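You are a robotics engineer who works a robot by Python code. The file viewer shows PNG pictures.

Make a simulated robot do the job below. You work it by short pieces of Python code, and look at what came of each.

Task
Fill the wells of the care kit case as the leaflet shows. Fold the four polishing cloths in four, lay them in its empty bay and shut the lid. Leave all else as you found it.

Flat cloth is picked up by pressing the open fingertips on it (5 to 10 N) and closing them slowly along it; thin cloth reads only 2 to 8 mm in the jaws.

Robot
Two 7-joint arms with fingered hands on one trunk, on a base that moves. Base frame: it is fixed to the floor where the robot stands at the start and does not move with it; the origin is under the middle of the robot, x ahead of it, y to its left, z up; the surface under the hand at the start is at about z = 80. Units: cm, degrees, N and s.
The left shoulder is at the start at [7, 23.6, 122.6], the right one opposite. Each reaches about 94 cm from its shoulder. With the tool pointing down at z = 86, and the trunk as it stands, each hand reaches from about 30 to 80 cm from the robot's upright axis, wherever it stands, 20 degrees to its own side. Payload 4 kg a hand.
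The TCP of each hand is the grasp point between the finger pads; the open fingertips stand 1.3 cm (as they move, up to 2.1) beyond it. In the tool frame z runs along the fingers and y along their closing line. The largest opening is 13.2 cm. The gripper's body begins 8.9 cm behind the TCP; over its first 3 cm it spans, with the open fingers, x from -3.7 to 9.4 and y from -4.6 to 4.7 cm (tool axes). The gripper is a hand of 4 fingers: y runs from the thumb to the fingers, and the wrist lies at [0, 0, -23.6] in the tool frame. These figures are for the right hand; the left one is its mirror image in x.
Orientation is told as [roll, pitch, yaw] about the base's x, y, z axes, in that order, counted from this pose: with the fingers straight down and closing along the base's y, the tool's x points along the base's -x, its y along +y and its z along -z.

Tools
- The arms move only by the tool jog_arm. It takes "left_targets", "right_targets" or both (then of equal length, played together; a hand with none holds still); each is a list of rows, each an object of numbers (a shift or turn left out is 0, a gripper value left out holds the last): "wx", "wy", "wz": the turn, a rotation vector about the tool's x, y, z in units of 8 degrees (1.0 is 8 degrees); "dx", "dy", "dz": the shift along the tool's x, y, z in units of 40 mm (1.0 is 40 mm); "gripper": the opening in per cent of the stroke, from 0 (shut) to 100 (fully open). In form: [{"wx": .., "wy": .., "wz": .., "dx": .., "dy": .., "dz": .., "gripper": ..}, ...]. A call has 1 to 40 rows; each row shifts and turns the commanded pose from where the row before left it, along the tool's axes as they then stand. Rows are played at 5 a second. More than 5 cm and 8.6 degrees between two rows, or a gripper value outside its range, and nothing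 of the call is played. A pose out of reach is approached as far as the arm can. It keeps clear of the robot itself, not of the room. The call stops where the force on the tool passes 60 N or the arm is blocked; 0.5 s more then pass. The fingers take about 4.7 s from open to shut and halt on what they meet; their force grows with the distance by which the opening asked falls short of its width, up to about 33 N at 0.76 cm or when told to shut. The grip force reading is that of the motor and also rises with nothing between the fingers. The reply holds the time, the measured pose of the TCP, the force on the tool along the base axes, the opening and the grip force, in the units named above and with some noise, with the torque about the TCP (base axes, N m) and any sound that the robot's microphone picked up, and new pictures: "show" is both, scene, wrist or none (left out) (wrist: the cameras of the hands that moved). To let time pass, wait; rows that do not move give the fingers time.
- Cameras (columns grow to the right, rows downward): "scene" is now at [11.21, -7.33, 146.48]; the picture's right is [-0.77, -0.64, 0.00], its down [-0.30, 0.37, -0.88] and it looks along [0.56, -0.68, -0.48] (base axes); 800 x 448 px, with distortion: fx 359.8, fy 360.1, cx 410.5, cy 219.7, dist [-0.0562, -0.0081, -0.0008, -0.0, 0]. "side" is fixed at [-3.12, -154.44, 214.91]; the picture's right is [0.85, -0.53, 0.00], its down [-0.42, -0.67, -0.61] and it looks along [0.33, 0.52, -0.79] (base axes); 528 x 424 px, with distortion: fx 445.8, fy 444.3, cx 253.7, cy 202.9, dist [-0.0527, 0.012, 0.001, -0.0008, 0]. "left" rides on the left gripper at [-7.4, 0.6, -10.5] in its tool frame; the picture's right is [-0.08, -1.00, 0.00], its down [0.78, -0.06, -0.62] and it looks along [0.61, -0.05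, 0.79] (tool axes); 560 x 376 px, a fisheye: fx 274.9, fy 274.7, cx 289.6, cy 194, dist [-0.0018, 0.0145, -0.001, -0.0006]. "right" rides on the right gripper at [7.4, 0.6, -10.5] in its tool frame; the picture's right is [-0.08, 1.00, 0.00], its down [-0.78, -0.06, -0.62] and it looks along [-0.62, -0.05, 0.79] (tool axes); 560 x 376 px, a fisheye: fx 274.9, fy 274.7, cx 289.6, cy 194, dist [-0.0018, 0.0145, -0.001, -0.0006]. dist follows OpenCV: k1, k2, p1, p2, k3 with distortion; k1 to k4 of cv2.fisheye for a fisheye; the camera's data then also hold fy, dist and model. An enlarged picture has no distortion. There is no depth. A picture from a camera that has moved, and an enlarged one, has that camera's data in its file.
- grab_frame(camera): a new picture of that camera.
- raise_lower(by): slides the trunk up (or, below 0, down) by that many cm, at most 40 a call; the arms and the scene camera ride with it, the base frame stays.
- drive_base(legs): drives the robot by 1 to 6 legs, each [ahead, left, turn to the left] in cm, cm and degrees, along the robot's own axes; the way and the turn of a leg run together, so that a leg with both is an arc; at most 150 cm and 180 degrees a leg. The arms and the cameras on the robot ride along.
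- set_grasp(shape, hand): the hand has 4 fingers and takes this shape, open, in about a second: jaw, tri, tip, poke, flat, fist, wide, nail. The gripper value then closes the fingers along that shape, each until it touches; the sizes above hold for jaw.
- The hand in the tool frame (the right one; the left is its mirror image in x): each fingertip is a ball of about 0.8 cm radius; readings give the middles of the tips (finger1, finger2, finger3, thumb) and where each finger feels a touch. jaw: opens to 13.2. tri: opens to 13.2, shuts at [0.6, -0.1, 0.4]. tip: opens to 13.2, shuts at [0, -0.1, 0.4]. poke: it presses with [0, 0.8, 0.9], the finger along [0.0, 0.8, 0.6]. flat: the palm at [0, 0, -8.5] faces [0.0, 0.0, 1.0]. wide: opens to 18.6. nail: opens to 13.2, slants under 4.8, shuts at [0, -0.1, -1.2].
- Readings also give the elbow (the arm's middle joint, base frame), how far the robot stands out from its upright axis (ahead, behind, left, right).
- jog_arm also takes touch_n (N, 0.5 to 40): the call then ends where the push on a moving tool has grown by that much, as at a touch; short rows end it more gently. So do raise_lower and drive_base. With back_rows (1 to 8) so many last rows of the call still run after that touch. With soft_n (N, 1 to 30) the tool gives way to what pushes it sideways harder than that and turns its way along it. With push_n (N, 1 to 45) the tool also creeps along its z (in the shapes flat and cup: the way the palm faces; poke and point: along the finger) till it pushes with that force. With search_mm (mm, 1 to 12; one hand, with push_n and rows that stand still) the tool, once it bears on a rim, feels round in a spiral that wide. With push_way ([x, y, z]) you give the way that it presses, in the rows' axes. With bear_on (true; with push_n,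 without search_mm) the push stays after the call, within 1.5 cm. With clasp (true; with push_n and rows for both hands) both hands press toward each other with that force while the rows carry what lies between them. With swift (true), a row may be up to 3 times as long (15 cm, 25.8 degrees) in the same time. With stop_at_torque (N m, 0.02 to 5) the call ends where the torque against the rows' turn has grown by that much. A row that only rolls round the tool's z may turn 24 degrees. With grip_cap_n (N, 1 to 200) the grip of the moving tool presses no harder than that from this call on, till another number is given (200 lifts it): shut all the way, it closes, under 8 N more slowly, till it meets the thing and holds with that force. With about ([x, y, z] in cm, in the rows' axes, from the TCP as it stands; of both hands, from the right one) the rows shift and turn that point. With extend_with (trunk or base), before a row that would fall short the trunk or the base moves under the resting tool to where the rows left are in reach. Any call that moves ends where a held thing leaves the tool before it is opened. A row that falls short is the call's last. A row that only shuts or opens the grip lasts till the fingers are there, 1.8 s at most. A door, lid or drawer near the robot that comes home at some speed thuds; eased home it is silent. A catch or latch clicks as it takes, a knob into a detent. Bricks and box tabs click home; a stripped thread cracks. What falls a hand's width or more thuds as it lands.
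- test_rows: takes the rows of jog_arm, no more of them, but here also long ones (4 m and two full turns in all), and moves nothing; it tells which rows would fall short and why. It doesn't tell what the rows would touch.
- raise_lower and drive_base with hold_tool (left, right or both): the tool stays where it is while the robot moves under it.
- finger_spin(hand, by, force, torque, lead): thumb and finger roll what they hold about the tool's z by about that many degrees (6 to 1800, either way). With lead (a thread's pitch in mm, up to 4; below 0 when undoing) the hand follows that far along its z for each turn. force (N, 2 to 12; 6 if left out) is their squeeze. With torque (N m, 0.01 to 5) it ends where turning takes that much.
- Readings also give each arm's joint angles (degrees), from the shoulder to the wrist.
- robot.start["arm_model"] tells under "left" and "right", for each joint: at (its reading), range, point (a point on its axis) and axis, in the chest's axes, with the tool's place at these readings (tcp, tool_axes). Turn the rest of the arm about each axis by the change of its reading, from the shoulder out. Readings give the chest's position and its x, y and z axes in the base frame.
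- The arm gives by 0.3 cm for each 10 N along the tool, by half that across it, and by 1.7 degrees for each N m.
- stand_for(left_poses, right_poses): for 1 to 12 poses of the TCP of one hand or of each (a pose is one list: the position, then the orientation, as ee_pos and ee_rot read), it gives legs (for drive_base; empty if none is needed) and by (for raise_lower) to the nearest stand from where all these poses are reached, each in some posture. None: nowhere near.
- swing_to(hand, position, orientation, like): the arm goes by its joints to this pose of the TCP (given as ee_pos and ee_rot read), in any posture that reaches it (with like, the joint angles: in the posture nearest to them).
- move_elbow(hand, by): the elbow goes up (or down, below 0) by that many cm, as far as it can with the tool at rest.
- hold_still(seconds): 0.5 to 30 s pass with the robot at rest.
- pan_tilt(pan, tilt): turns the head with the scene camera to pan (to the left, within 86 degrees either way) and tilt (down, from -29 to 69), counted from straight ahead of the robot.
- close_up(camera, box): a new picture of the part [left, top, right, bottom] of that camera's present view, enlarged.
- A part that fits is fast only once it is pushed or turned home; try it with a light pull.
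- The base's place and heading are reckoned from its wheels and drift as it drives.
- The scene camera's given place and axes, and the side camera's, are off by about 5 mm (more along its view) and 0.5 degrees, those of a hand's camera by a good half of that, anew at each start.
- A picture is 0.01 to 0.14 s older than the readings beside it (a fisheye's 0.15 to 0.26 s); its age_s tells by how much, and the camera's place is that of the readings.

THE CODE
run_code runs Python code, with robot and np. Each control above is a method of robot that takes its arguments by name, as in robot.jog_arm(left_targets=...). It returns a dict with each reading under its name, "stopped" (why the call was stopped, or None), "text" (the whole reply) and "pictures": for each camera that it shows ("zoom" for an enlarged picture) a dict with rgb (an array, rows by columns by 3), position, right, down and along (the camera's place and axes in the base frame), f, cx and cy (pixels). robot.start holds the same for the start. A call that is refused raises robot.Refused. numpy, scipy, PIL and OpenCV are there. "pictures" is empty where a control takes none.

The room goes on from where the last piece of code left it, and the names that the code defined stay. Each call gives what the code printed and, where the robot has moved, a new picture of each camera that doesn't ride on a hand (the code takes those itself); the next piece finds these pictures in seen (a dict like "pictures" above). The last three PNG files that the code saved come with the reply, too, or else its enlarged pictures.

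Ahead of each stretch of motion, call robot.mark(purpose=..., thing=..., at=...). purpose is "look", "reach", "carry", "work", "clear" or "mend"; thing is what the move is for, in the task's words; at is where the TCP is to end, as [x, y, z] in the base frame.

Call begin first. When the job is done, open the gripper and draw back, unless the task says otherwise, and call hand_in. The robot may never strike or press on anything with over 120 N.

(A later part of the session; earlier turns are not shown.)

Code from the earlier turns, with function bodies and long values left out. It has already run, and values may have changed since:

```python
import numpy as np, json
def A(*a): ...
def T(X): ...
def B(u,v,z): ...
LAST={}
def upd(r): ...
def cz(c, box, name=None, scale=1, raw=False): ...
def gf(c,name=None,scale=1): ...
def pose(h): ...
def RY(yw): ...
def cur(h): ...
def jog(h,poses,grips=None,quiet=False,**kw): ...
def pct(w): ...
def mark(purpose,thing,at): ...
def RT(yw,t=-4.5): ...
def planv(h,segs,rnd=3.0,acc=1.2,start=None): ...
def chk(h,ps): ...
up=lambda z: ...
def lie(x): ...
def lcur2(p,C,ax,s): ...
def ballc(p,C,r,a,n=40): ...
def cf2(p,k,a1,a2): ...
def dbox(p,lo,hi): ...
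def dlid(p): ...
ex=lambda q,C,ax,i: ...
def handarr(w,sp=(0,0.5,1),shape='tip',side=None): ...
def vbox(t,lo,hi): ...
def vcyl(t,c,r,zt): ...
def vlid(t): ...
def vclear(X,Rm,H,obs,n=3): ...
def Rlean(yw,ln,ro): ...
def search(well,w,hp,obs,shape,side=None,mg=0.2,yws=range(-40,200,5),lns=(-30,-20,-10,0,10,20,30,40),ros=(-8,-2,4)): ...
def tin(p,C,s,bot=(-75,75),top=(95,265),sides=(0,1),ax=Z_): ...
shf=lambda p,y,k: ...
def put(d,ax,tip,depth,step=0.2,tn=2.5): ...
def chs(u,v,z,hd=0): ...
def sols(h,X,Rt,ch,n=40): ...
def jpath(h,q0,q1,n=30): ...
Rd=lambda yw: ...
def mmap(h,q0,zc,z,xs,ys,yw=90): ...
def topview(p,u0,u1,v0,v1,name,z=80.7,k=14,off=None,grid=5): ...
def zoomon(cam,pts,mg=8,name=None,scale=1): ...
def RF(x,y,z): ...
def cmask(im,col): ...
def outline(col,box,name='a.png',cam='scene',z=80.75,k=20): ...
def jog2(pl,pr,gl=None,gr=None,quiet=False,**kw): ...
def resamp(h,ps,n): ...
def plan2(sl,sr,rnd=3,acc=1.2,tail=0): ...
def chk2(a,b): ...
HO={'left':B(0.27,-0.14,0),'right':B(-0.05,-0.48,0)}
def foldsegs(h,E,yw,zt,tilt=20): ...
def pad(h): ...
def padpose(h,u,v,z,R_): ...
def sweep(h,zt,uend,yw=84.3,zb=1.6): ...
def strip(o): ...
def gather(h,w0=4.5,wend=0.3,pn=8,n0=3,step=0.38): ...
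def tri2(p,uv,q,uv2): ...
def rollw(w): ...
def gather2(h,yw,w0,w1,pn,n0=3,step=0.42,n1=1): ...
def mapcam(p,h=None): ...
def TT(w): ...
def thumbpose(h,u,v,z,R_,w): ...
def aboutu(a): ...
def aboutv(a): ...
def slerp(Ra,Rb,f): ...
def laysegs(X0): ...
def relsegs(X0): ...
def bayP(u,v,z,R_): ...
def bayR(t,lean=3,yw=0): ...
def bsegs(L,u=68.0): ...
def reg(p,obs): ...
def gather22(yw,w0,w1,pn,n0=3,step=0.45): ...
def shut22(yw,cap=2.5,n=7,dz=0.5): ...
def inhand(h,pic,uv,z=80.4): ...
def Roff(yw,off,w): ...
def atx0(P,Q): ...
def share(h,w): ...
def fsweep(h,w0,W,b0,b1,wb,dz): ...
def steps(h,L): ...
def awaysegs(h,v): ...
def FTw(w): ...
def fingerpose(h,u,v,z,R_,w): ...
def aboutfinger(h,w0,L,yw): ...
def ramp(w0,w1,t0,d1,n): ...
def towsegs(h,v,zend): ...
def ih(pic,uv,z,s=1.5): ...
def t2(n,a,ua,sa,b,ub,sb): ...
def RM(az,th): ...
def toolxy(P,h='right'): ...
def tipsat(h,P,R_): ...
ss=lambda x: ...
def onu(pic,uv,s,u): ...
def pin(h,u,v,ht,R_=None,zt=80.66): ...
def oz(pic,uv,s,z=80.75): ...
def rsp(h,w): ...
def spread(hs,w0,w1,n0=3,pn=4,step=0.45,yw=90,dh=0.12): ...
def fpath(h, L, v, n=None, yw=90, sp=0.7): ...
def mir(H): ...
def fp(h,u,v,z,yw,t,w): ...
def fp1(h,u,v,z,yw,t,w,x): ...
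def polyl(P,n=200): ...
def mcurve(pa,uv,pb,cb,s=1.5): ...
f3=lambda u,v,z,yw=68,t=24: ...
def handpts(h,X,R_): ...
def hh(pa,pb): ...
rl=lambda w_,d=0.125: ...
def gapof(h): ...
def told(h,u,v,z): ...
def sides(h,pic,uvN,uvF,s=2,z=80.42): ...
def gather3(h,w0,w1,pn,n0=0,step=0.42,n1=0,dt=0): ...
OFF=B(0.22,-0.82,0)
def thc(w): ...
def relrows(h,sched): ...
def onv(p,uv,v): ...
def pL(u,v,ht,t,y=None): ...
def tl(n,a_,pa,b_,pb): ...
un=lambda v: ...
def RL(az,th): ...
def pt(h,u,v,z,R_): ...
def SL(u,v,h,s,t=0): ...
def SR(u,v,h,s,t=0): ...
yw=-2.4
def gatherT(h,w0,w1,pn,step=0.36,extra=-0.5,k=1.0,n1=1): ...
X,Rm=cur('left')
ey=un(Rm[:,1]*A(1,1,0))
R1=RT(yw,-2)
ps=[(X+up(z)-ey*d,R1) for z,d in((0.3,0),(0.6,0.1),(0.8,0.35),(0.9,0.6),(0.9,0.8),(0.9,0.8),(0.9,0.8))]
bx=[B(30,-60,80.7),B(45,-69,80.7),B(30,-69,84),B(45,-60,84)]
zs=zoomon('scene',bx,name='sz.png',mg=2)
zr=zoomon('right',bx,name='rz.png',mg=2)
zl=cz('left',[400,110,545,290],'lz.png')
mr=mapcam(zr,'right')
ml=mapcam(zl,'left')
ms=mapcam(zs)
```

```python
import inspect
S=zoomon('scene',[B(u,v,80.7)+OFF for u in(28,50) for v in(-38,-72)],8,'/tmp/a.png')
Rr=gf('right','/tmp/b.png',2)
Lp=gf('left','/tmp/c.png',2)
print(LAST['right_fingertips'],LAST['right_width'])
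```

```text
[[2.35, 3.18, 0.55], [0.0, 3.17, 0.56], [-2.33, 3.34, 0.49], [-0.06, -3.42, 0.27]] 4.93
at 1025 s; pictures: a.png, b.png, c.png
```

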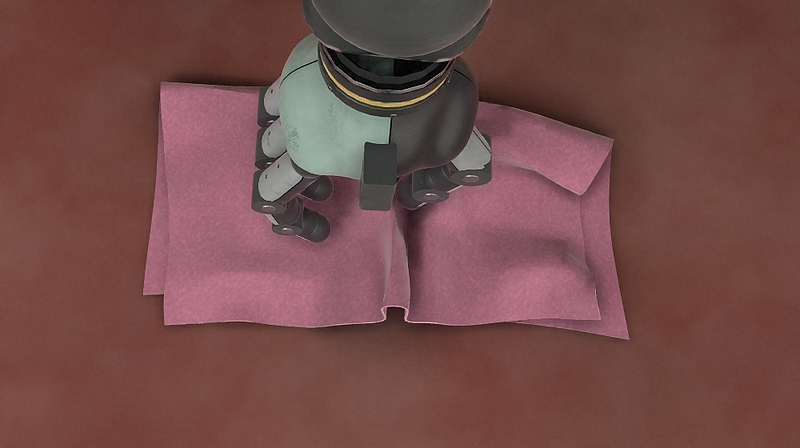

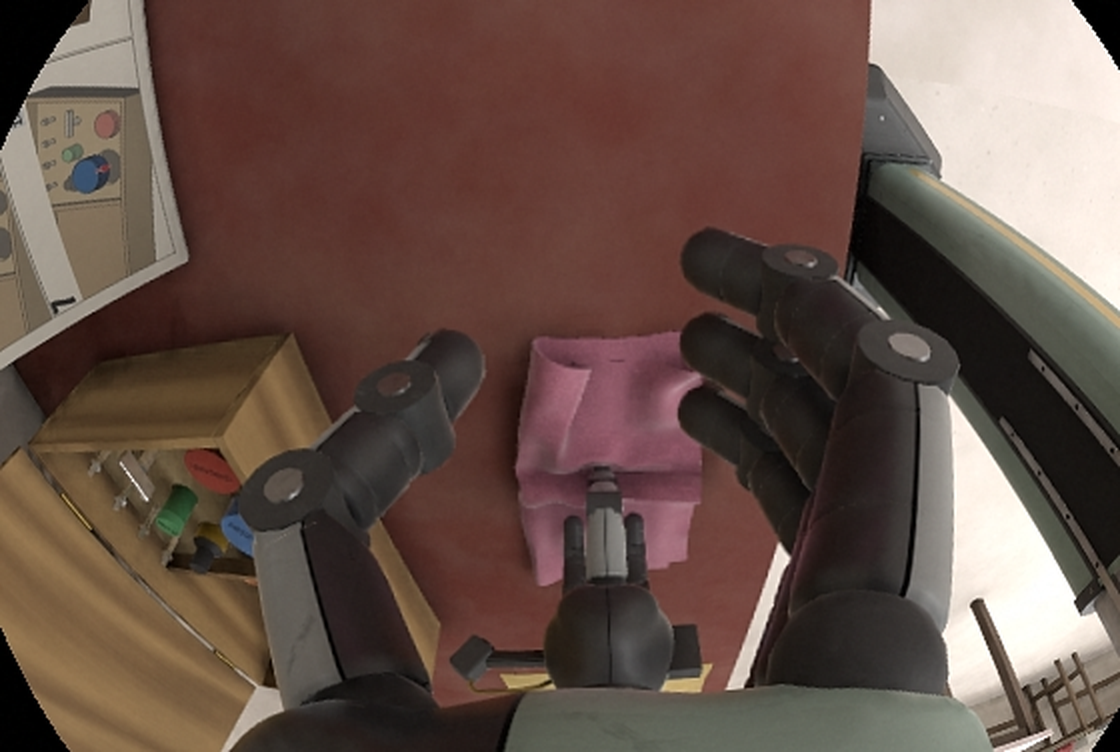

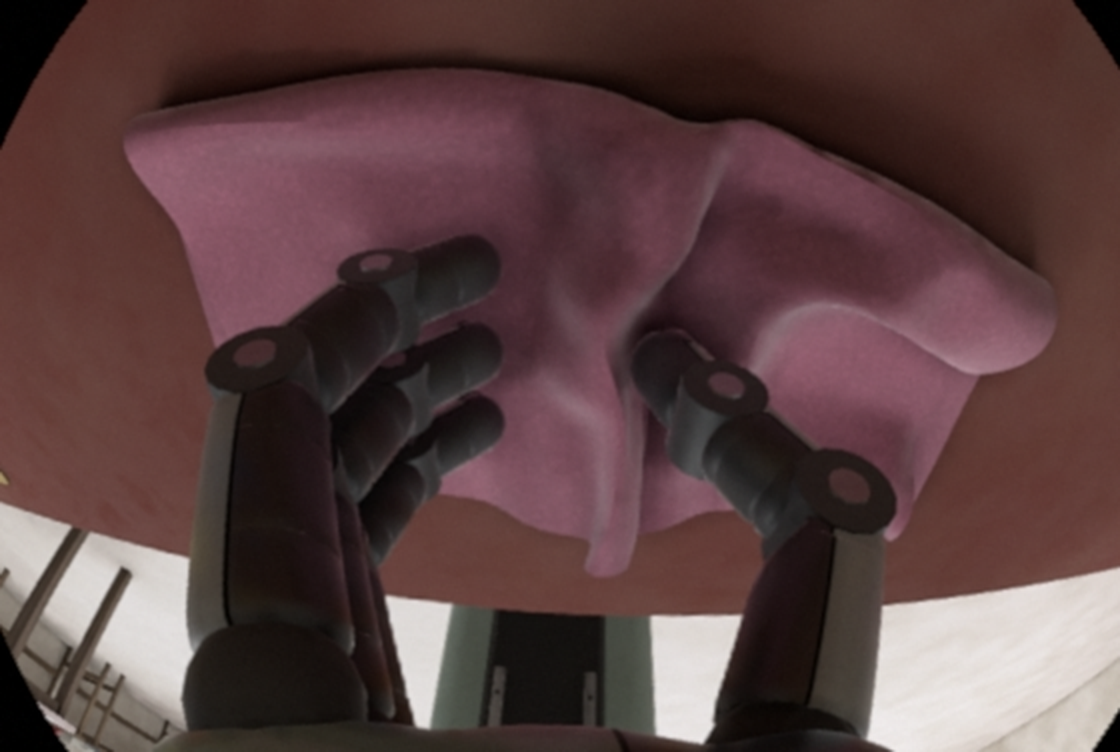

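```python
mark('mend','pink cloth corner',tipsat('right',B(33.8,-64.3,87),RY(185)))
r=upd(robot.set_grasp(shape='tip',hand='right'));print(LAST['right_fingertips'],LAST['right_width'])
Xl,Rl=cur('left')
pl=planv('left',[(Xl+up(4),Rl,1.5),(told('left',40,-46,95),RY(-2.4),2.6)],rnd=2.5,acc=1.0)
Rg=RT(183,3)
pr=planv('right',[(tipsat('right',B(33.8,-66,88),Rg),Rg,4.2)],acc=1.5)
print(len(pl),len(pr),chk('left',pl),chk('right',pr))
n=max(len(pl),len(pr));pl=pl+[pl[-1]]*(n-len(pl))
print([hh(a,b) for a,b in zip(pl,pr)])
print(LAST['right_joint angles'])
```

```text
[[2.24, 9.47, -0.54], [-0.05, 7.31, 0.58], [-2.36, 9.73, -0.64], [-0.02, -7.31, 0.4]] 13.18
10 15 True True
[(np.float64(13.68), 'wrist', 'wrist'), (np.float64(13.14), 'wrist', 'wrist'), (np.float64(12.61), 'wrist', 'wrist'), (np.float64(12.44), 'wrist', 'wrist'), (np.float64(12.96), 'wrist', 'wrist'), (np.float64(12.99), 'tPIP', 'tPIP'), (np.float64(12.84), 'tPIP', 'tPIP'), (np.float64(13.08), 'tPIP', 'tPIP'), (np.float64(13.16), 'tPIP', 'tPIP'), (np.float64(12.91), 'tPIP', 'tPIP'), (np.float64(12.46), 'tPIP', 'tl3'), (np.float64(12.0), 'tPIP', 'tl3'), (np.float64(11.67), 'tPIP', 'tPIP'), (np.float64(11.59), 'tPIP', 'tPIP'), (np.float64(11.58), 'tPIP', 'tPIP')]
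[104.9, 53.8, -119.5, 128.2, -70.8, -3.8, -18.3]
at 1026 s; pictures: scene, side
```

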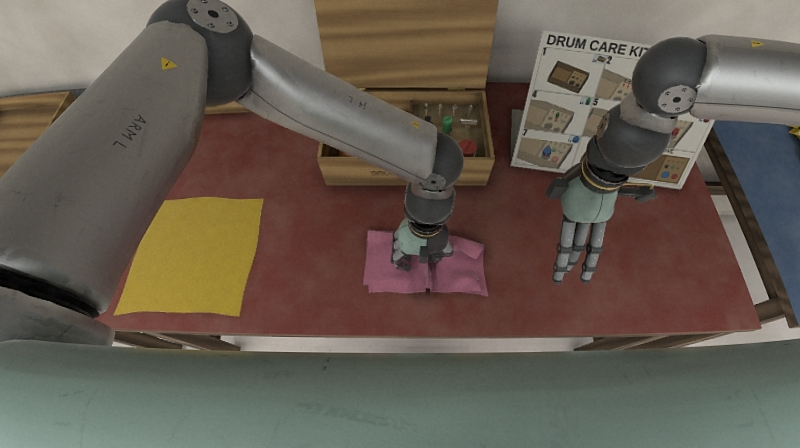

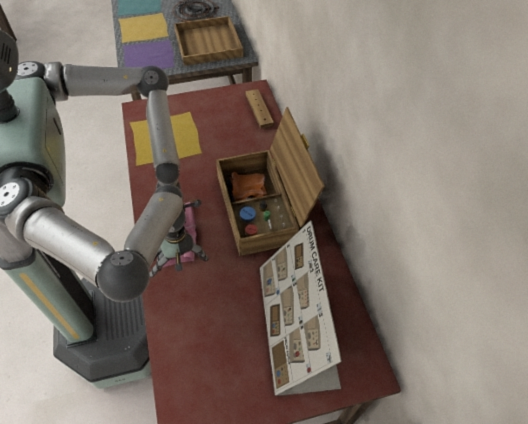

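```python
Rg=RT(183,7)
pr=planv('right',[(tipsat('right',B(33.8,-66.3,87.5),Rg),Rg,3.6)],acc=1.3)
pl=planv('left',[(Xl+up(4),Rl,1.3),(told('left',40,-46,95),RY(-2.4),2.0)],rnd=2.5,acc=0.8)
n=max(len(pl),len(pr));pl=pl+[pl[-1]]*(n-len(pl));print(n,chk('right',pr))
gr=[pct(w) for w in np.maximum(13.2-0.6*np.arange(1,n+1),2.7)]
gl=[None]*3+[pct(min(5.6,3.3+0.4*(i+1))) for i in range(n-3)]
r=jog2(pl,pr,gl,gr,grip_cap_n=200)
S=zoomon('scene',[B(u,v,80.7)+OFF for u in(28,50) for v in(-38,-72)],8,'/tmp/a.png')
Rr=gf('right','/tmp/b.png',2)
Lp=gf('left','/tmp/c.png',2);print(LAST['right_fingertips'])
```

```text
17 True
t=1030.1 stopped=None
 left T=[ 40.49 -46.9   94.69] rot=[-0.3  -0.2  -2.47] F=[-0.5   0.26  0.6 ] w=5.47 gf=0.1 q=[ 102   16 -119  117  -62   -1  -85]
 right T=[ 33.95 -67.53  87.54] rot=[ -7.     0.2  182.93] F=[ 0.09 -0.29  0.5 ] w=3.14 gf=1.5 q=[  91   40 -126  128  -54  -19 -102]
 left joints allow a turn about the tool's z of: [90.0, -260.0]
 right joints allow a turn about the tool's z of: [280.0, -70.0]
[[2.32, 10.09, -1.07], [-0.02, 2.31, 0.47], [-2.3, 10.03, -0.98], [-0.06, -2.63, 0.39]]
at 1030 s; pictures: scene, side, a.png, b.png, c.png
```

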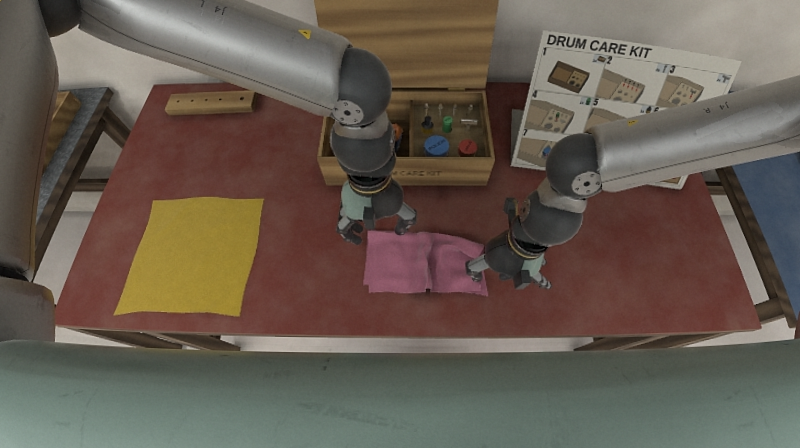

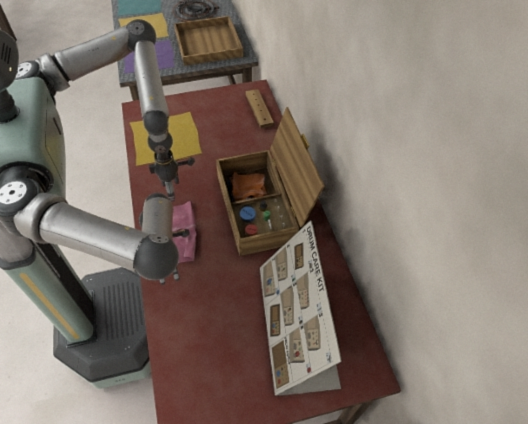

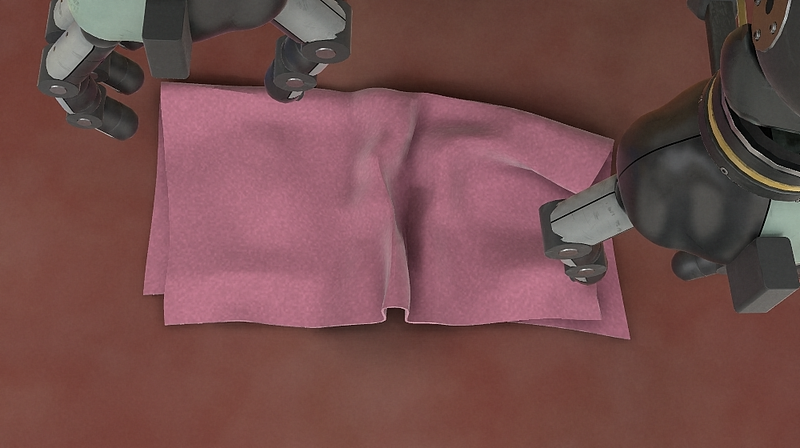

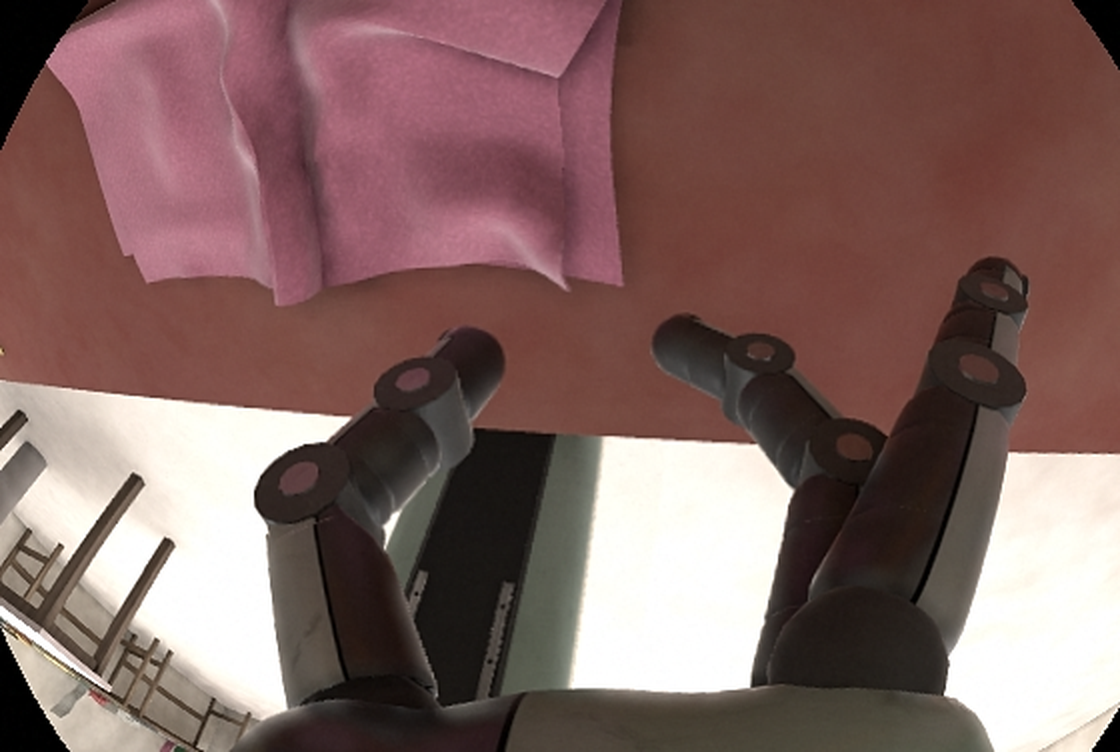

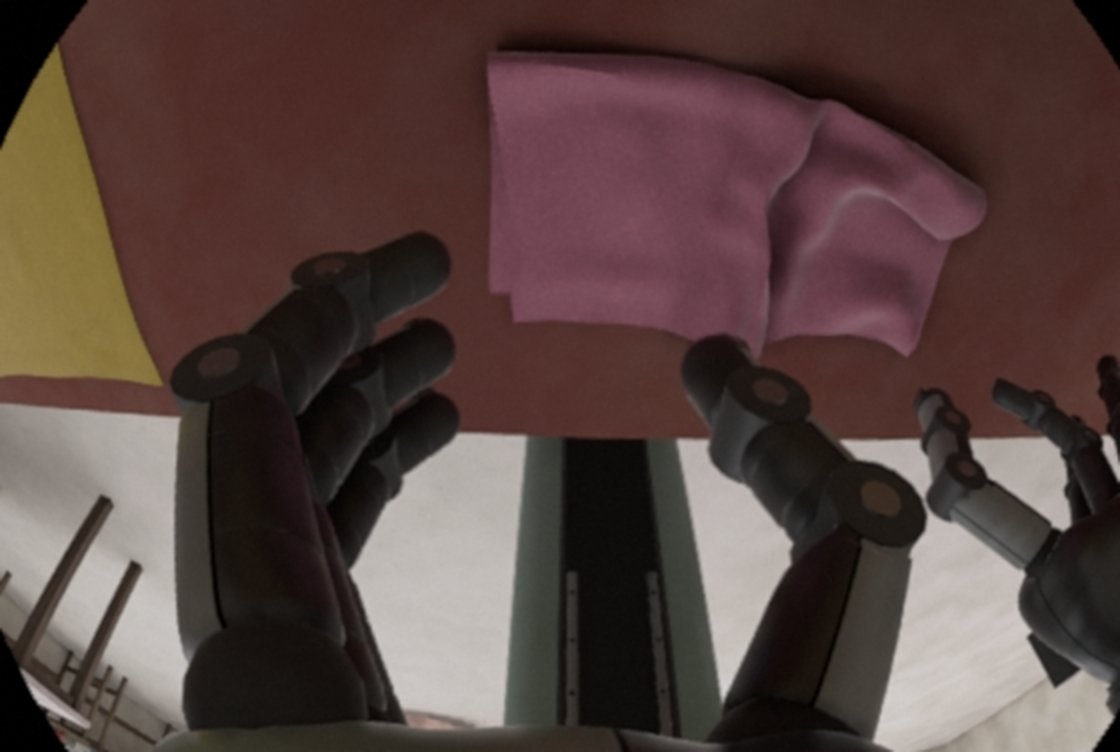

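```python
Xt,Rm=pose('right')
for t_ in LAST['right_fingertips']: print(T(Xt+Rm@A(*t_)-OFF-HO['right']+up(.35)).round(2))
Sm=mapcam(S);Rp=mapcam(Rr,'right')
t2('top corner',Sm,(601,320),1,Rp,(570,291),2)
t2('bottom corner',Sm,(630,339),1,Rp,(623,286),2)
t2('overhang',Sm,(581,194),1,Rp,(559,77),2)
Z=zoomon('right',[tipsat('right',B(u,v,z),Rm) for u in(31,38) for v in(-60,-68) for z in (81,83)],6,'/tmp/b.png')
Z2=zoomon('side',[B(u,v,z)+OFF for u in(30,46) for v in(-56,-70) for z in (81,88)],4,'/tmp/c.png')
```

```text
[ 36.61 -76.24  87.73]
[ 33.87 -68.46  87.14]
[ 32.   -76.41  87.63]
[ 33.58 -63.58  87.82]
top corner [ 32.48 -65.41  81.92] 0.32
bottom corner [ 31.93 -67.14  80.35] 0.28
overhang [ 39.72 -65.15  81.12] 0.18
at 1030 s; pictures: b.png, c.png
```

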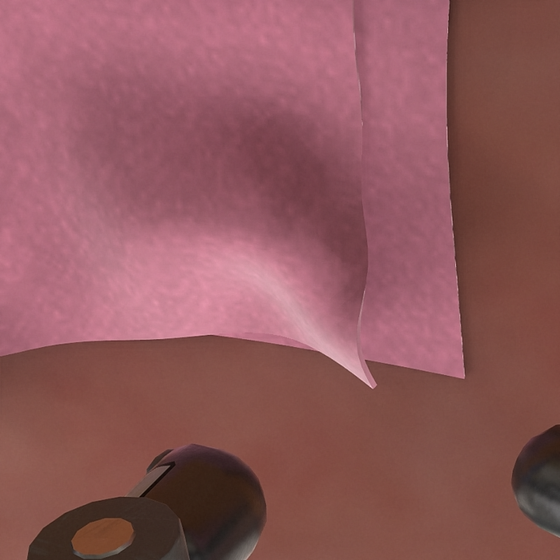

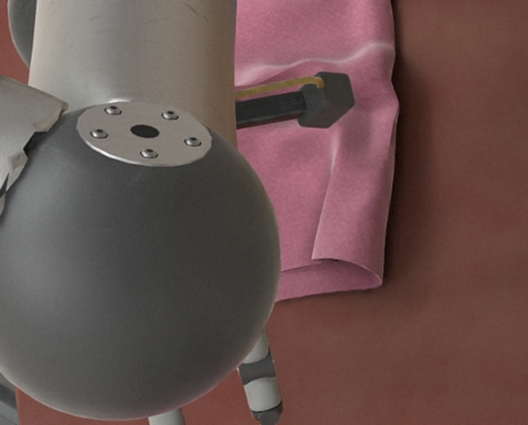

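```python
def thumbat(h,P,R_,w): return (P+OFF+HO[h]-up(.35)-R_@A(-0.05,-(w/2+1.03),0.39),R_)
Cth=B(33.9,-62.35,82.6)
g0=thumbat('right',Cth,Rg,2.9);print(T(g0[0]))
mark('reach','pink cloth corner',g0[0])
ps=planv('right',[(g0[0]+up(2)+B(0,-0.2,0),Rg,1.6),(g0[0],Rg,0.9)],rnd=1.5,acc=0.7)
r=jog('right',ps,[pct(2.9)]*len(ps))
Xt,Rm=pose('right')
for t_ in LAST['right_fingertips']: print(T(Xt+Rm@A(*t_)-OFF-HO['right']+up(.35)).round(2))
Z=zoomon('right',[tipsat('right',B(u,v,z),Rm) for u in(31,38) for v in(-60,-68) for z in (81,83)],6,'/tmp/b.png')
S=zoomon('scene',[B(u,v,80.7)+OFF for u in(28,44) for v in(-56,-72)],8,'/tmp/a.png')
```

```text
[ 34.25 -66.15  82.33]
t=1032.1 stopped=None
 right T=[ 34.24 -65.96  82.26] rot=[ -7.     0.2  182.93] F=[0.29 0.41 0.3 ] w=2.88 gf=0.1 q=[  84   35 -126  120  -49  -22 -106]
 right joints allow a turn about the tool's z of: [290.0, -70.0]
[ 36.93 -74.86  82.64]
[ 34.17 -66.89  81.86]
[ 32.27 -75.1   82.48]
[ 33.98 -62.19  82.47]
at 1032 s; pictures: scene, side, b.png, a.png
```

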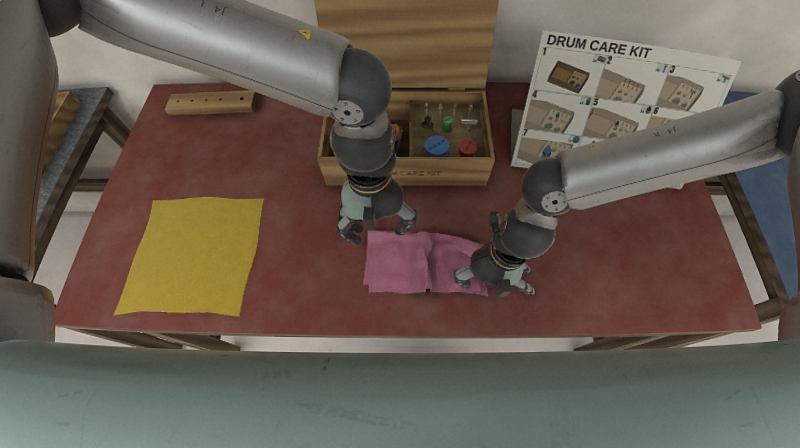

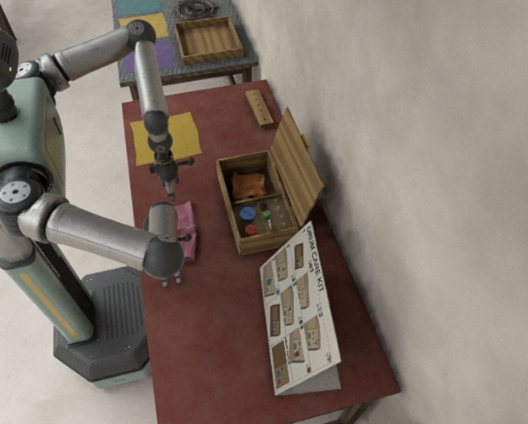

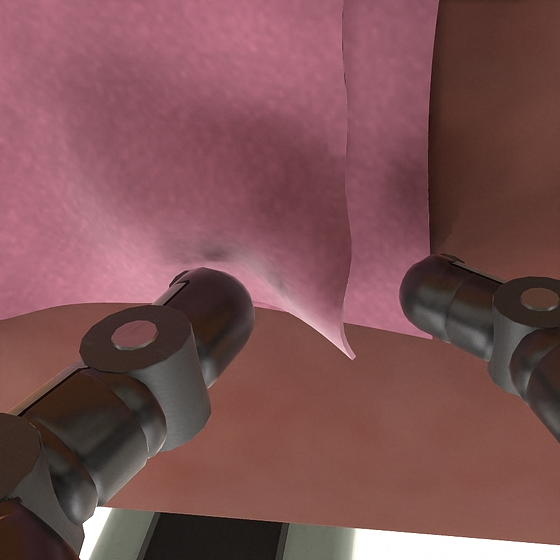

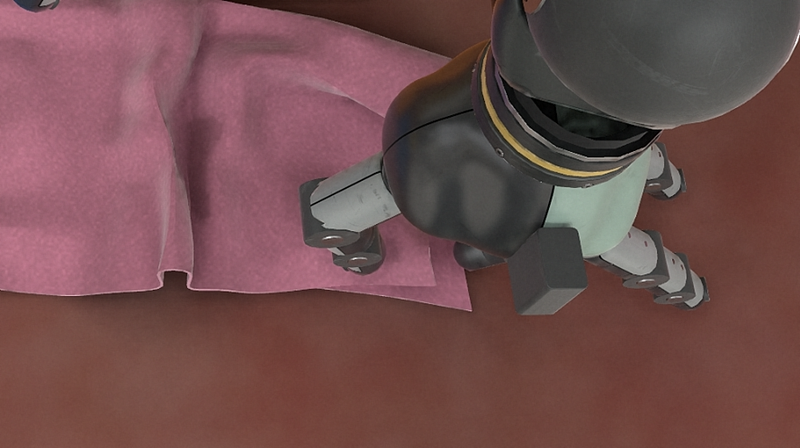

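```python
W=[2.5,2.1,1.7,1.3,0.9,0.5,0.2,0.0,0.0]
ps=[thumbat('right',Cth+B(-0.1,-0.15,-0.1)*min(1,(i+1)/5),Rg,max(w,0.2)) for i,w in enumerate(W)]
r=jog('right',ps,[pct(w) for w in W],grip_cap_n=8)
print(gapof('right'),LAST['right_fingertips'])
Xt,Rm=pose('right')
Z=zoomon('right',[tipsat('right',B(u,v,z),Rm) for u in(31,38) for v in(-60,-68) for z in (81,83)],6,'/tmp/b.png')
S=zoomon('scene',[B(u,v,80.7)+OFF for u in(28,44) for v in(-56,-72)],8,'/tmp/a.png')
```

```text
t=1035.3 stopped=None
 right T=[ 34.07 -64.77  82.39] rot=[ -7.     0.2  182.83] F=[ 0.13 -0.07  0.2 ] w=0.0 gf=8.1 q=[  84   33 -126  120  -50  -22 -104]
 right joints allow a turn about the tool's z of: [280.0, -70.0]
0.2 [[2.33, 8.61, -0.02], [0.0, 0.68, 0.69], [-2.37, 8.81, -0.12], [0.02, -1.11, 0.51]]
at 1036 s; pictures: scene, side, b.png, a.png
```

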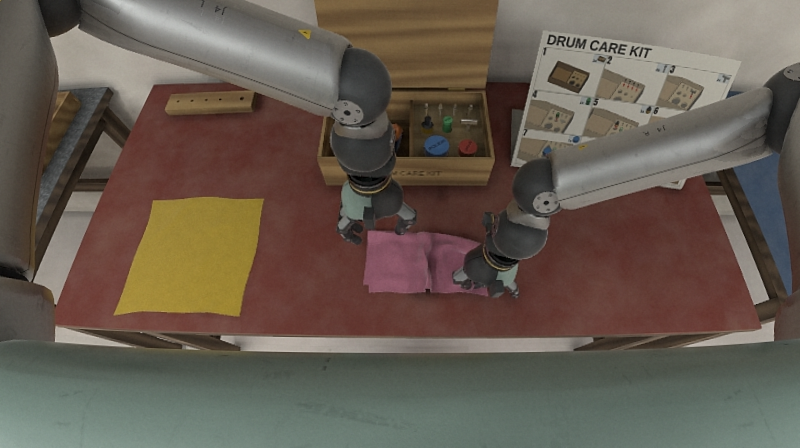

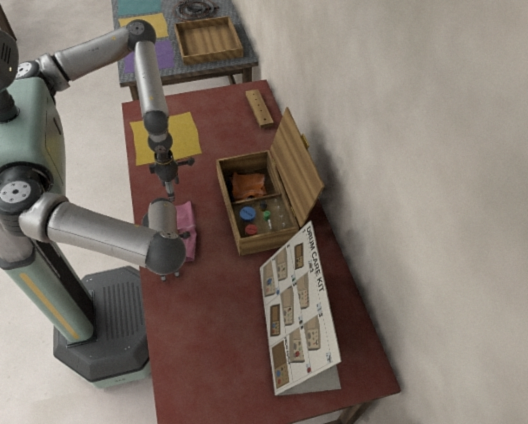

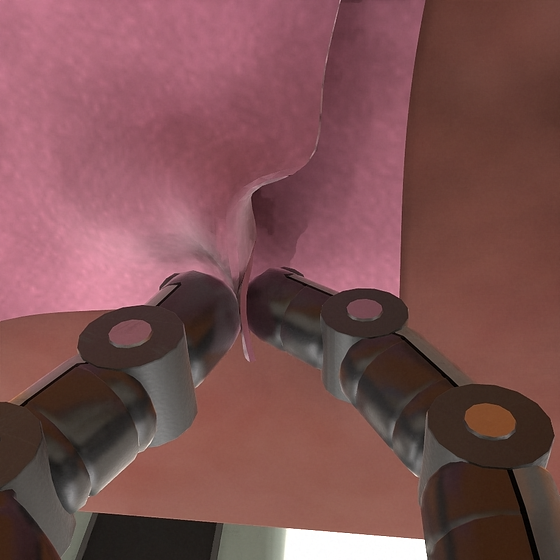

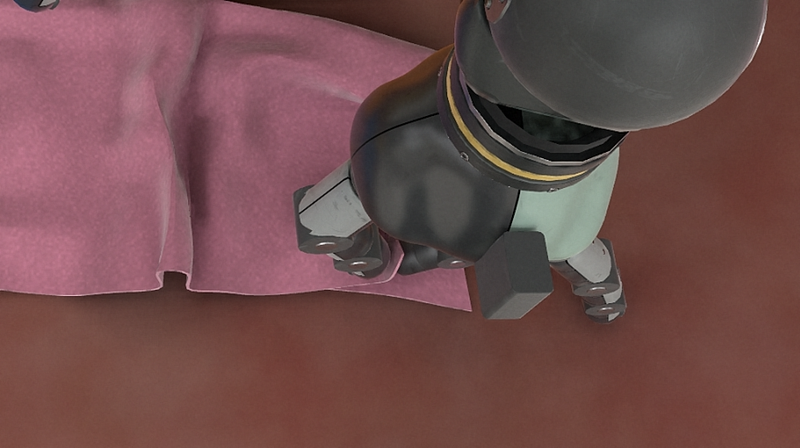

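```python
R1=RT(183,12);R2=RT(180,16)
ps=planv('right',[(pin('right',34.6,-64.8,4.0,R1),R1,0.9),(pin('right',37.5,-65.2,8.0,R2),R2,1.1),(pin('right',40.5,-64.6,10.2,R2),R2,0.9)],rnd=2.5,acc=0.5)
print(len(ps),chk('right',ps),[hh(cur('left'),b)[0] for b in ps])
mark('mend','pink cloth',ps[-1][0])
r=jog('right',ps)
print(gapof('right'))
S=zoomon('scene',[B(u,v,80.7)+OFF for u in(28,52) for v in(-38,-72)],8,'/tmp/a.png')
Rr=gf('right','/tmp/b.png',2)
Lp=gf('left','/tmp/c.png',2)
```

```text
14 True [np.float64(11.06), np.float64(11.39), np.float64(11.78), np.float64(12.13), np.float64(11.91), np.float64(11.42), np.float64(10.99), np.float64(10.62), np.float64(10.32), np.float64(9.99), np.float64(9.68), np.float64(9.41), np.float64(9.15), np.float64(9.04)]
t=1039.0 stopped=None
 right T=[ 40.63 -65.89  90.97] rot=[-16.2    0.3  179.83] F=[-0.12  0.38  0.  ] w=0.0 gf=8.3 q=[  94   45 -121  122  -48   -7 -110]
 right joints allow a turn about the tool's z of: [280.0, -70.0]
0.2
at 1039 s; pictures: scene, side, a.png, b.png, c.png
```

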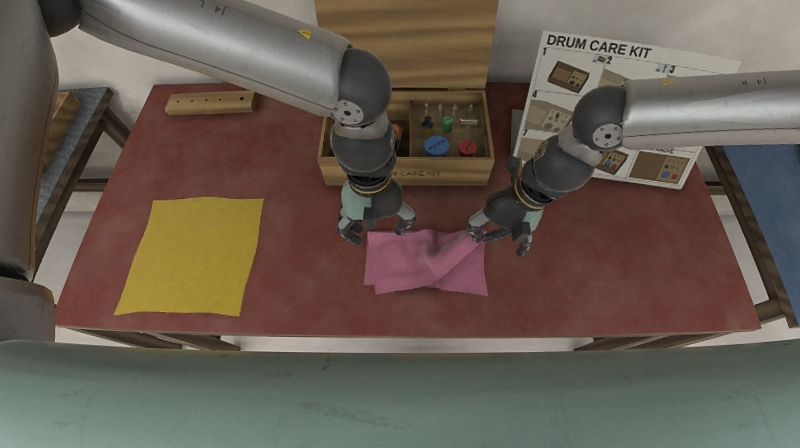

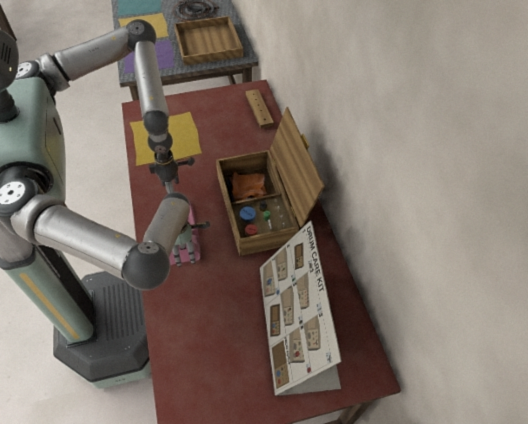

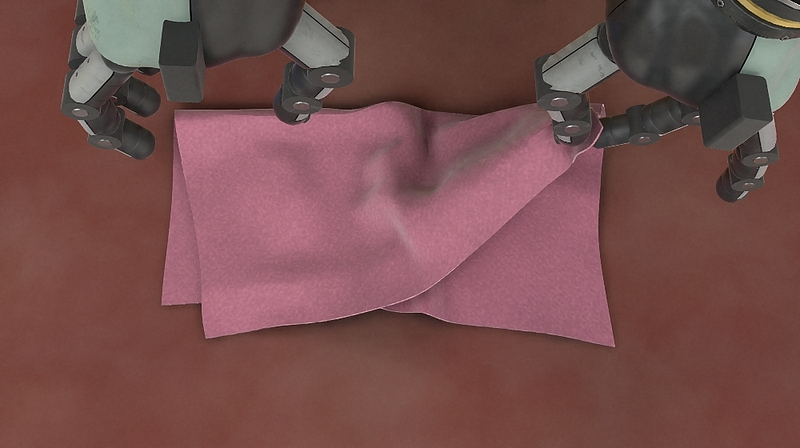

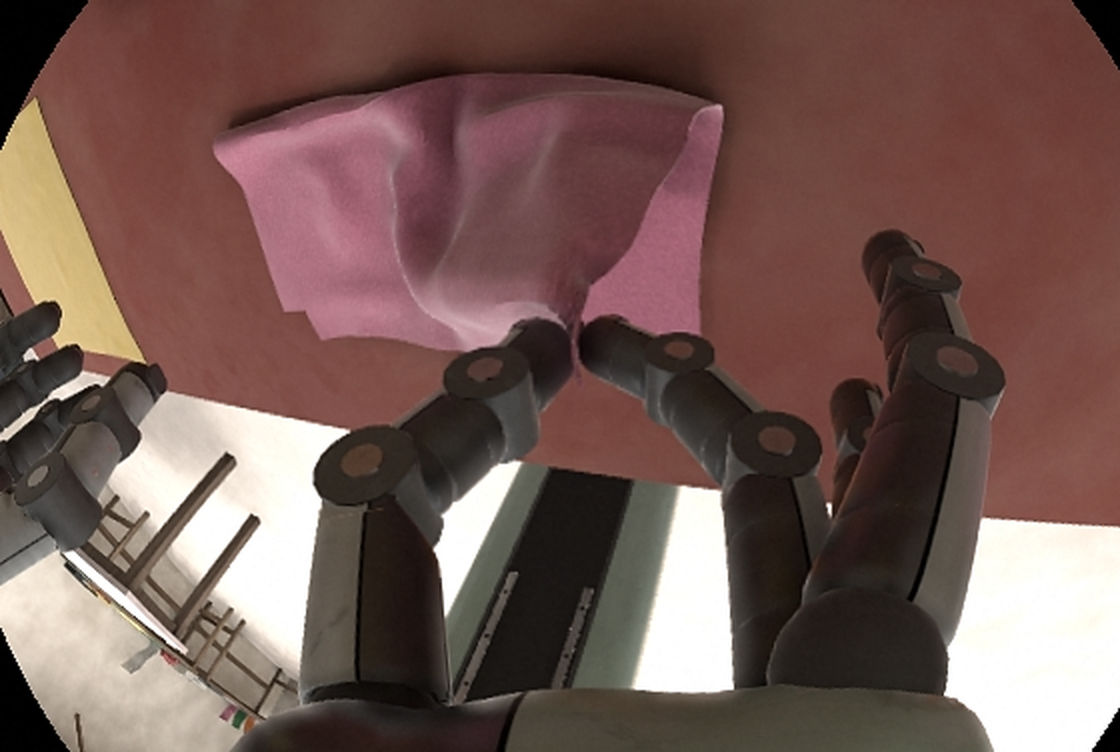

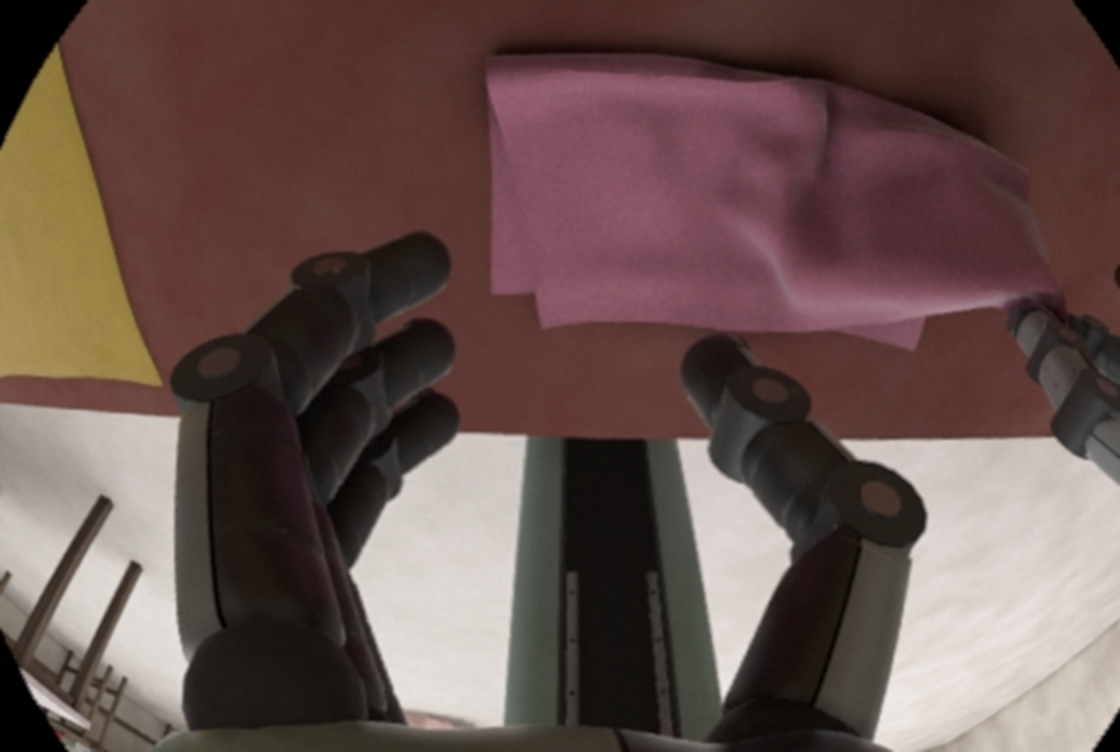

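```python
Sm=mapcam(S)
for n_,uv,z in(('bot L',(162,305),80.75),('top L',(205,339),80.9),('fold L',(175,111),82),('bot R',(615,347),80.75),('fold R',(604,104),82),('bot edge mid',(420,313),80.9)): print(n_,oz(Sm,uv,1,z))
Rp=mapcam(Rr,'right');Lm=mapcam(Lp,'left')
t2('foldR',Sm,(604,104),1,Rp,(721,107),2);t2('foldL',Sm,(175,111),1,Lm,(487,59),2)
topview(S,28,52,-72,-38,'/tmp/a.png',k=24);None
```

```text
bot L [ 34.21 -41.81  80.75]
top L [ 32.21 -44.33  80.9 ]
fold L [ 45.75 -42.05  82.  ]
bot R [ 31.74 -67.06  80.75]
fold R [ 46.14 -67.66  82.  ]
bot edge mid [ 33.66 -56.31  80.9 ]
foldR [ 45.42 -67.32  83.46] 0.15
foldL [ 46.06 -41.96  81.35] 0.32
at 1039 s; pictures: a.png
```

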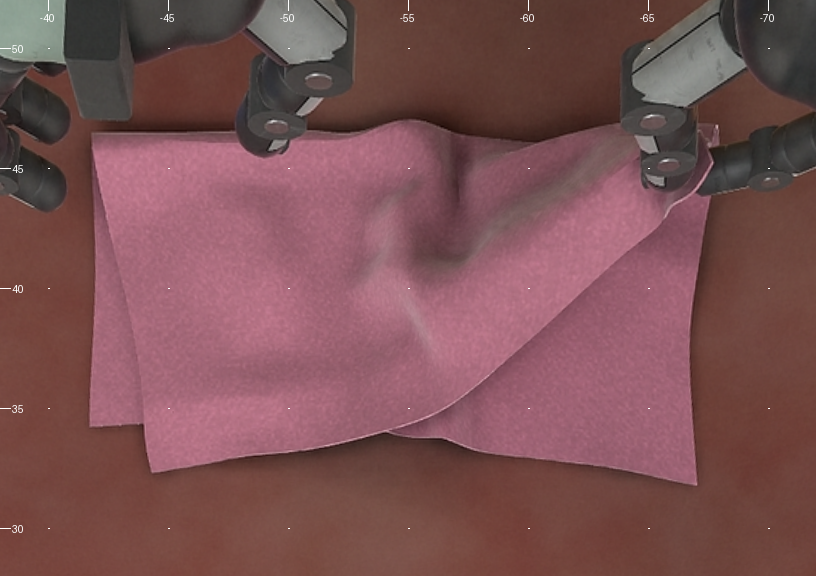

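```python
R3=RT(184,10);R4=RT(186,6)
ps=planv('right',[(pin('right',36.5,-65.7,8.0,R2),R2,1.2),(pin('right',33.5,-66.4,4.2,R3),R3,1.1),(pin('right',32.9,-66.2,2.0,R4),R4,0.7)],rnd=2.5,acc=0.5)
print(len(ps),chk('right',ps))
mark('mend','pink cloth',ps[-1][0])
r=jog('right',ps)
print(gapof('right'))
S=zoomon('scene',[B(u,v,80.7)+OFF for u in(28,52) for v in(-38,-72)],8)
topview(S,28,52,-72,-38,'/tmp/a.png',k=24)
Rr=gf('right','/tmp/b.png',2)
Lp=gf('left','/tmp/c.png',2)
```

```text
14 True
t=1042.2 stopped=None
 right T=[ 33.06 -67.36  82.78] rot=[ -6.3    0.2  185.73] F=[-0.03  0.1   0.5 ] w=0.0 gf=8.0 q=[  82   38 -124  123  -52  -24 -110]
 right joints allow a turn about the tool's z of: [290.0, -70.0]
0.2
at 1042 s; pictures: scene, side, a.png, b.png, c.png
```

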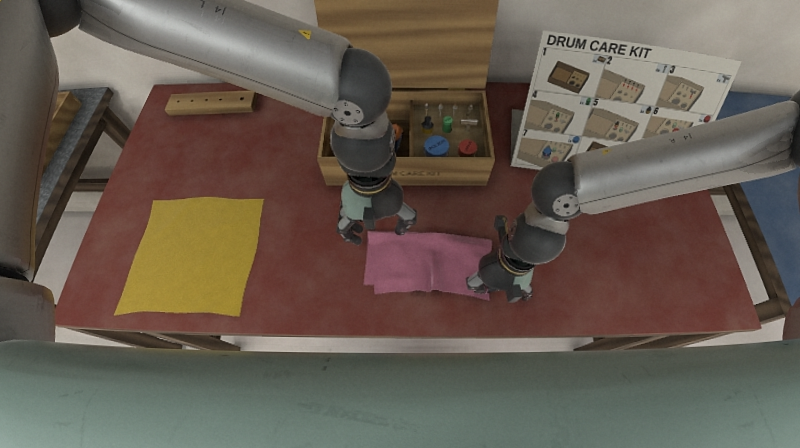

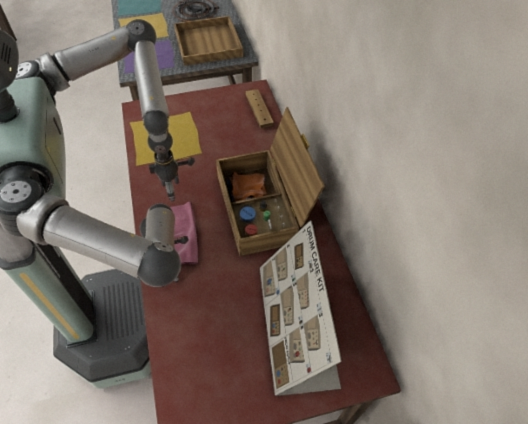

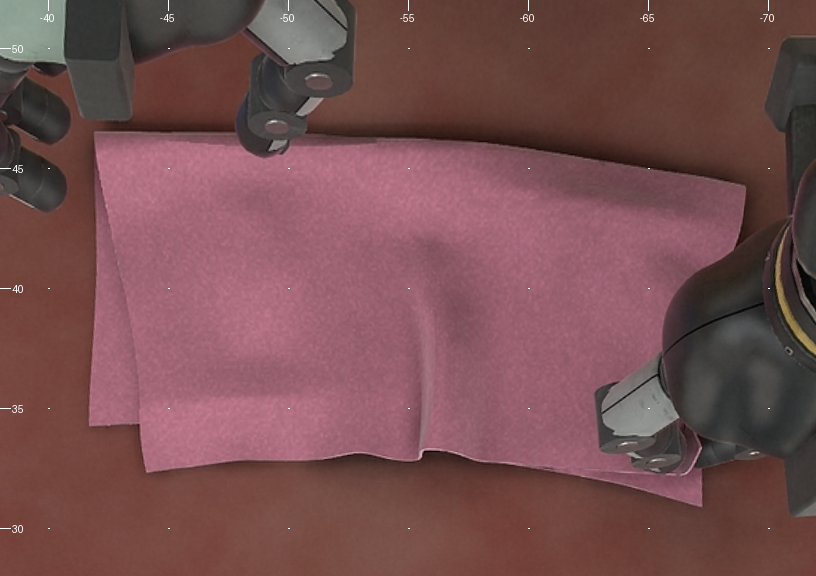

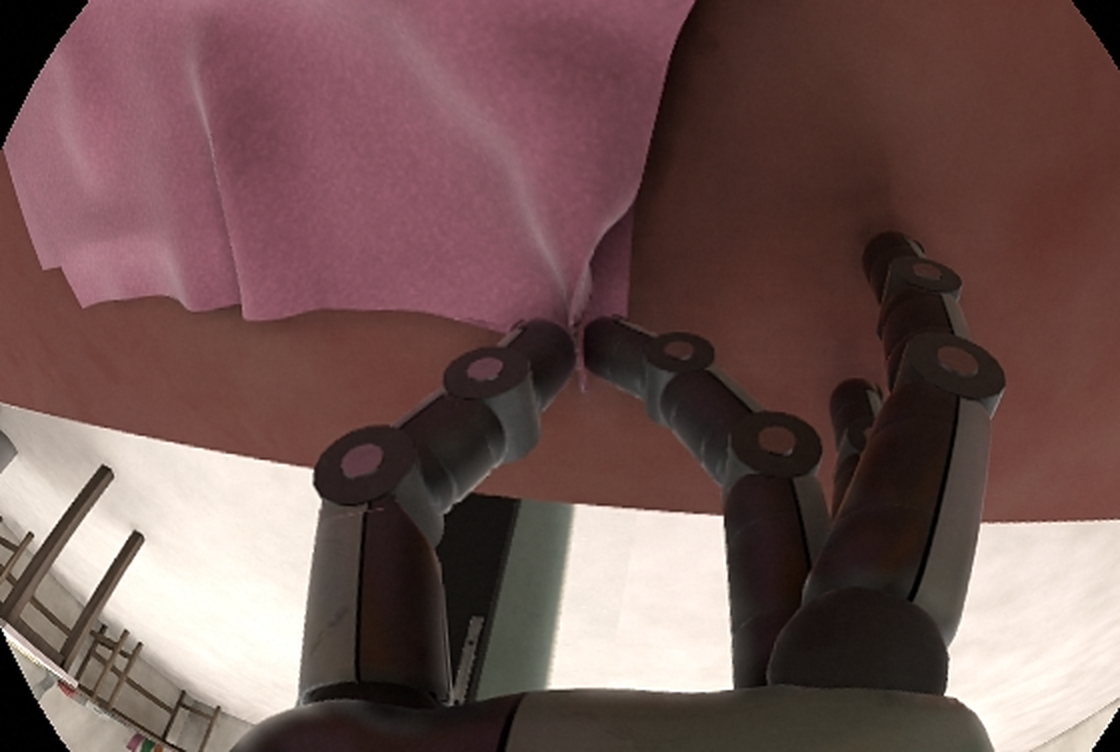

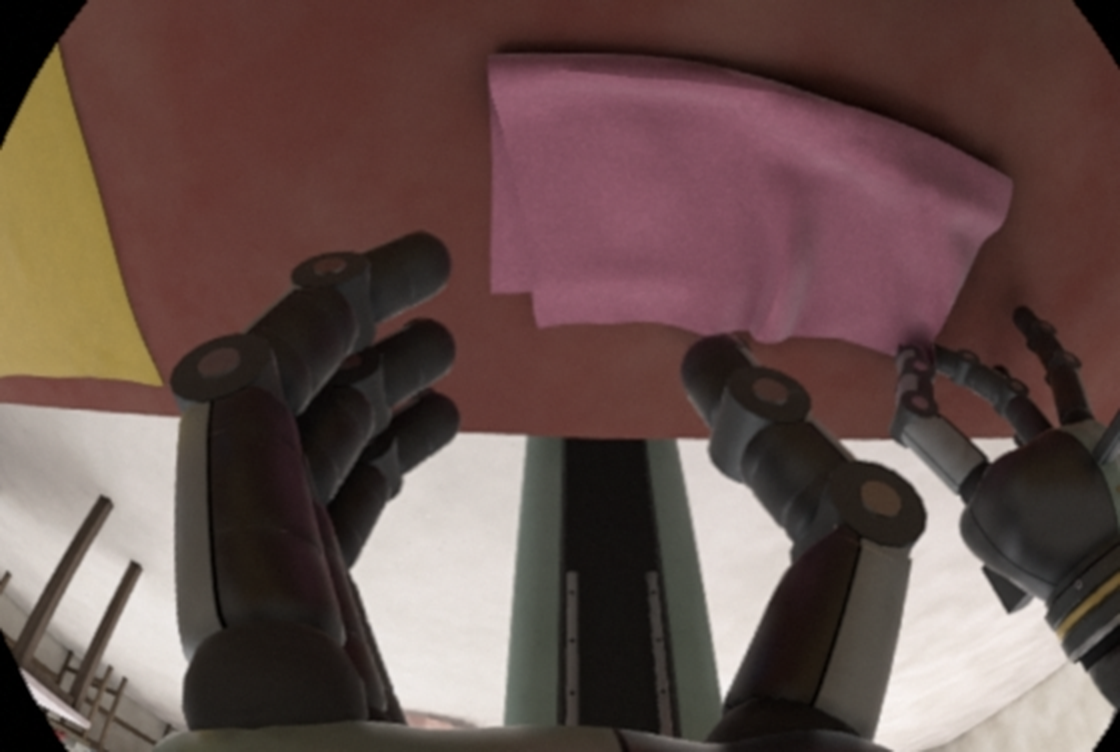

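```python
Rd=RT(-4,-6)
d0=thumbat('left',B(35.7,-47.0,82.15),Rd,5.5);print(T(d0[0]))
mark('work','pink cloth top layer',d0[0]+B(0.6,2.0,-0.3))
ps=planv('left',[(d0[0]+up(3),Rd,2.6),(d0[0],Rd,1.0)],rnd=2.5,acc=0.9)
print(chk('left',ps),min(hh(a,cur('right'))[0] for a in ps))
r=jog('left',ps,grip_cap_n=200)
X0=d0[0]
ps=[(X0,Rd)]*3+[(X0+B(0.6,2.0,0)*f,Rd) for f in(0.1,0.3,0.55,0.8,0.95,1.0)]
r=jog('left',ps,push_n=2.5)
S=zoomon('scene',[B(u,v,80.7)+OFF for u in(28,52) for v in(-38,-72)],8)
topview(S,28,52,-72,-38,'/tmp/a.png',k=24)
Rr=gf('right','/tmp/b.png',2)
Lp=gf('left','/tmp/c.png',2);print(gapof('right'),LAST['right_finger_force'])
```

```text
[ 36.4  -44.25  82.58]
True 11.71
t=1044.4 stopped=None
 left T=[ 36.47 -44.27  82.34] rot=[ 5.6  -0.2  -4.27] F=[-0.44  0.39  0.9 ] w=5.47 gf=0.0 q=[  89   10 -129  110  -58  -14  -86]
 left joints allow a turn about the tool's z of: [90.0, -260.0]
t=1046.7 stopped=None
 left T=[ 37.04 -42.24  82.13] rot=[ 5.5  -0.2  -4.27] F=[-0.83 -0.37  1.3 ] w=5.5 gf=0.1 q=[  89   13 -131  111  -57  -14  -89]
 left joints allow a turn about the tool's z of: [90.0, -270.0]
0.2 8.3
at 1047 s; pictures: scene, side, a.png, b.png, c.png
```

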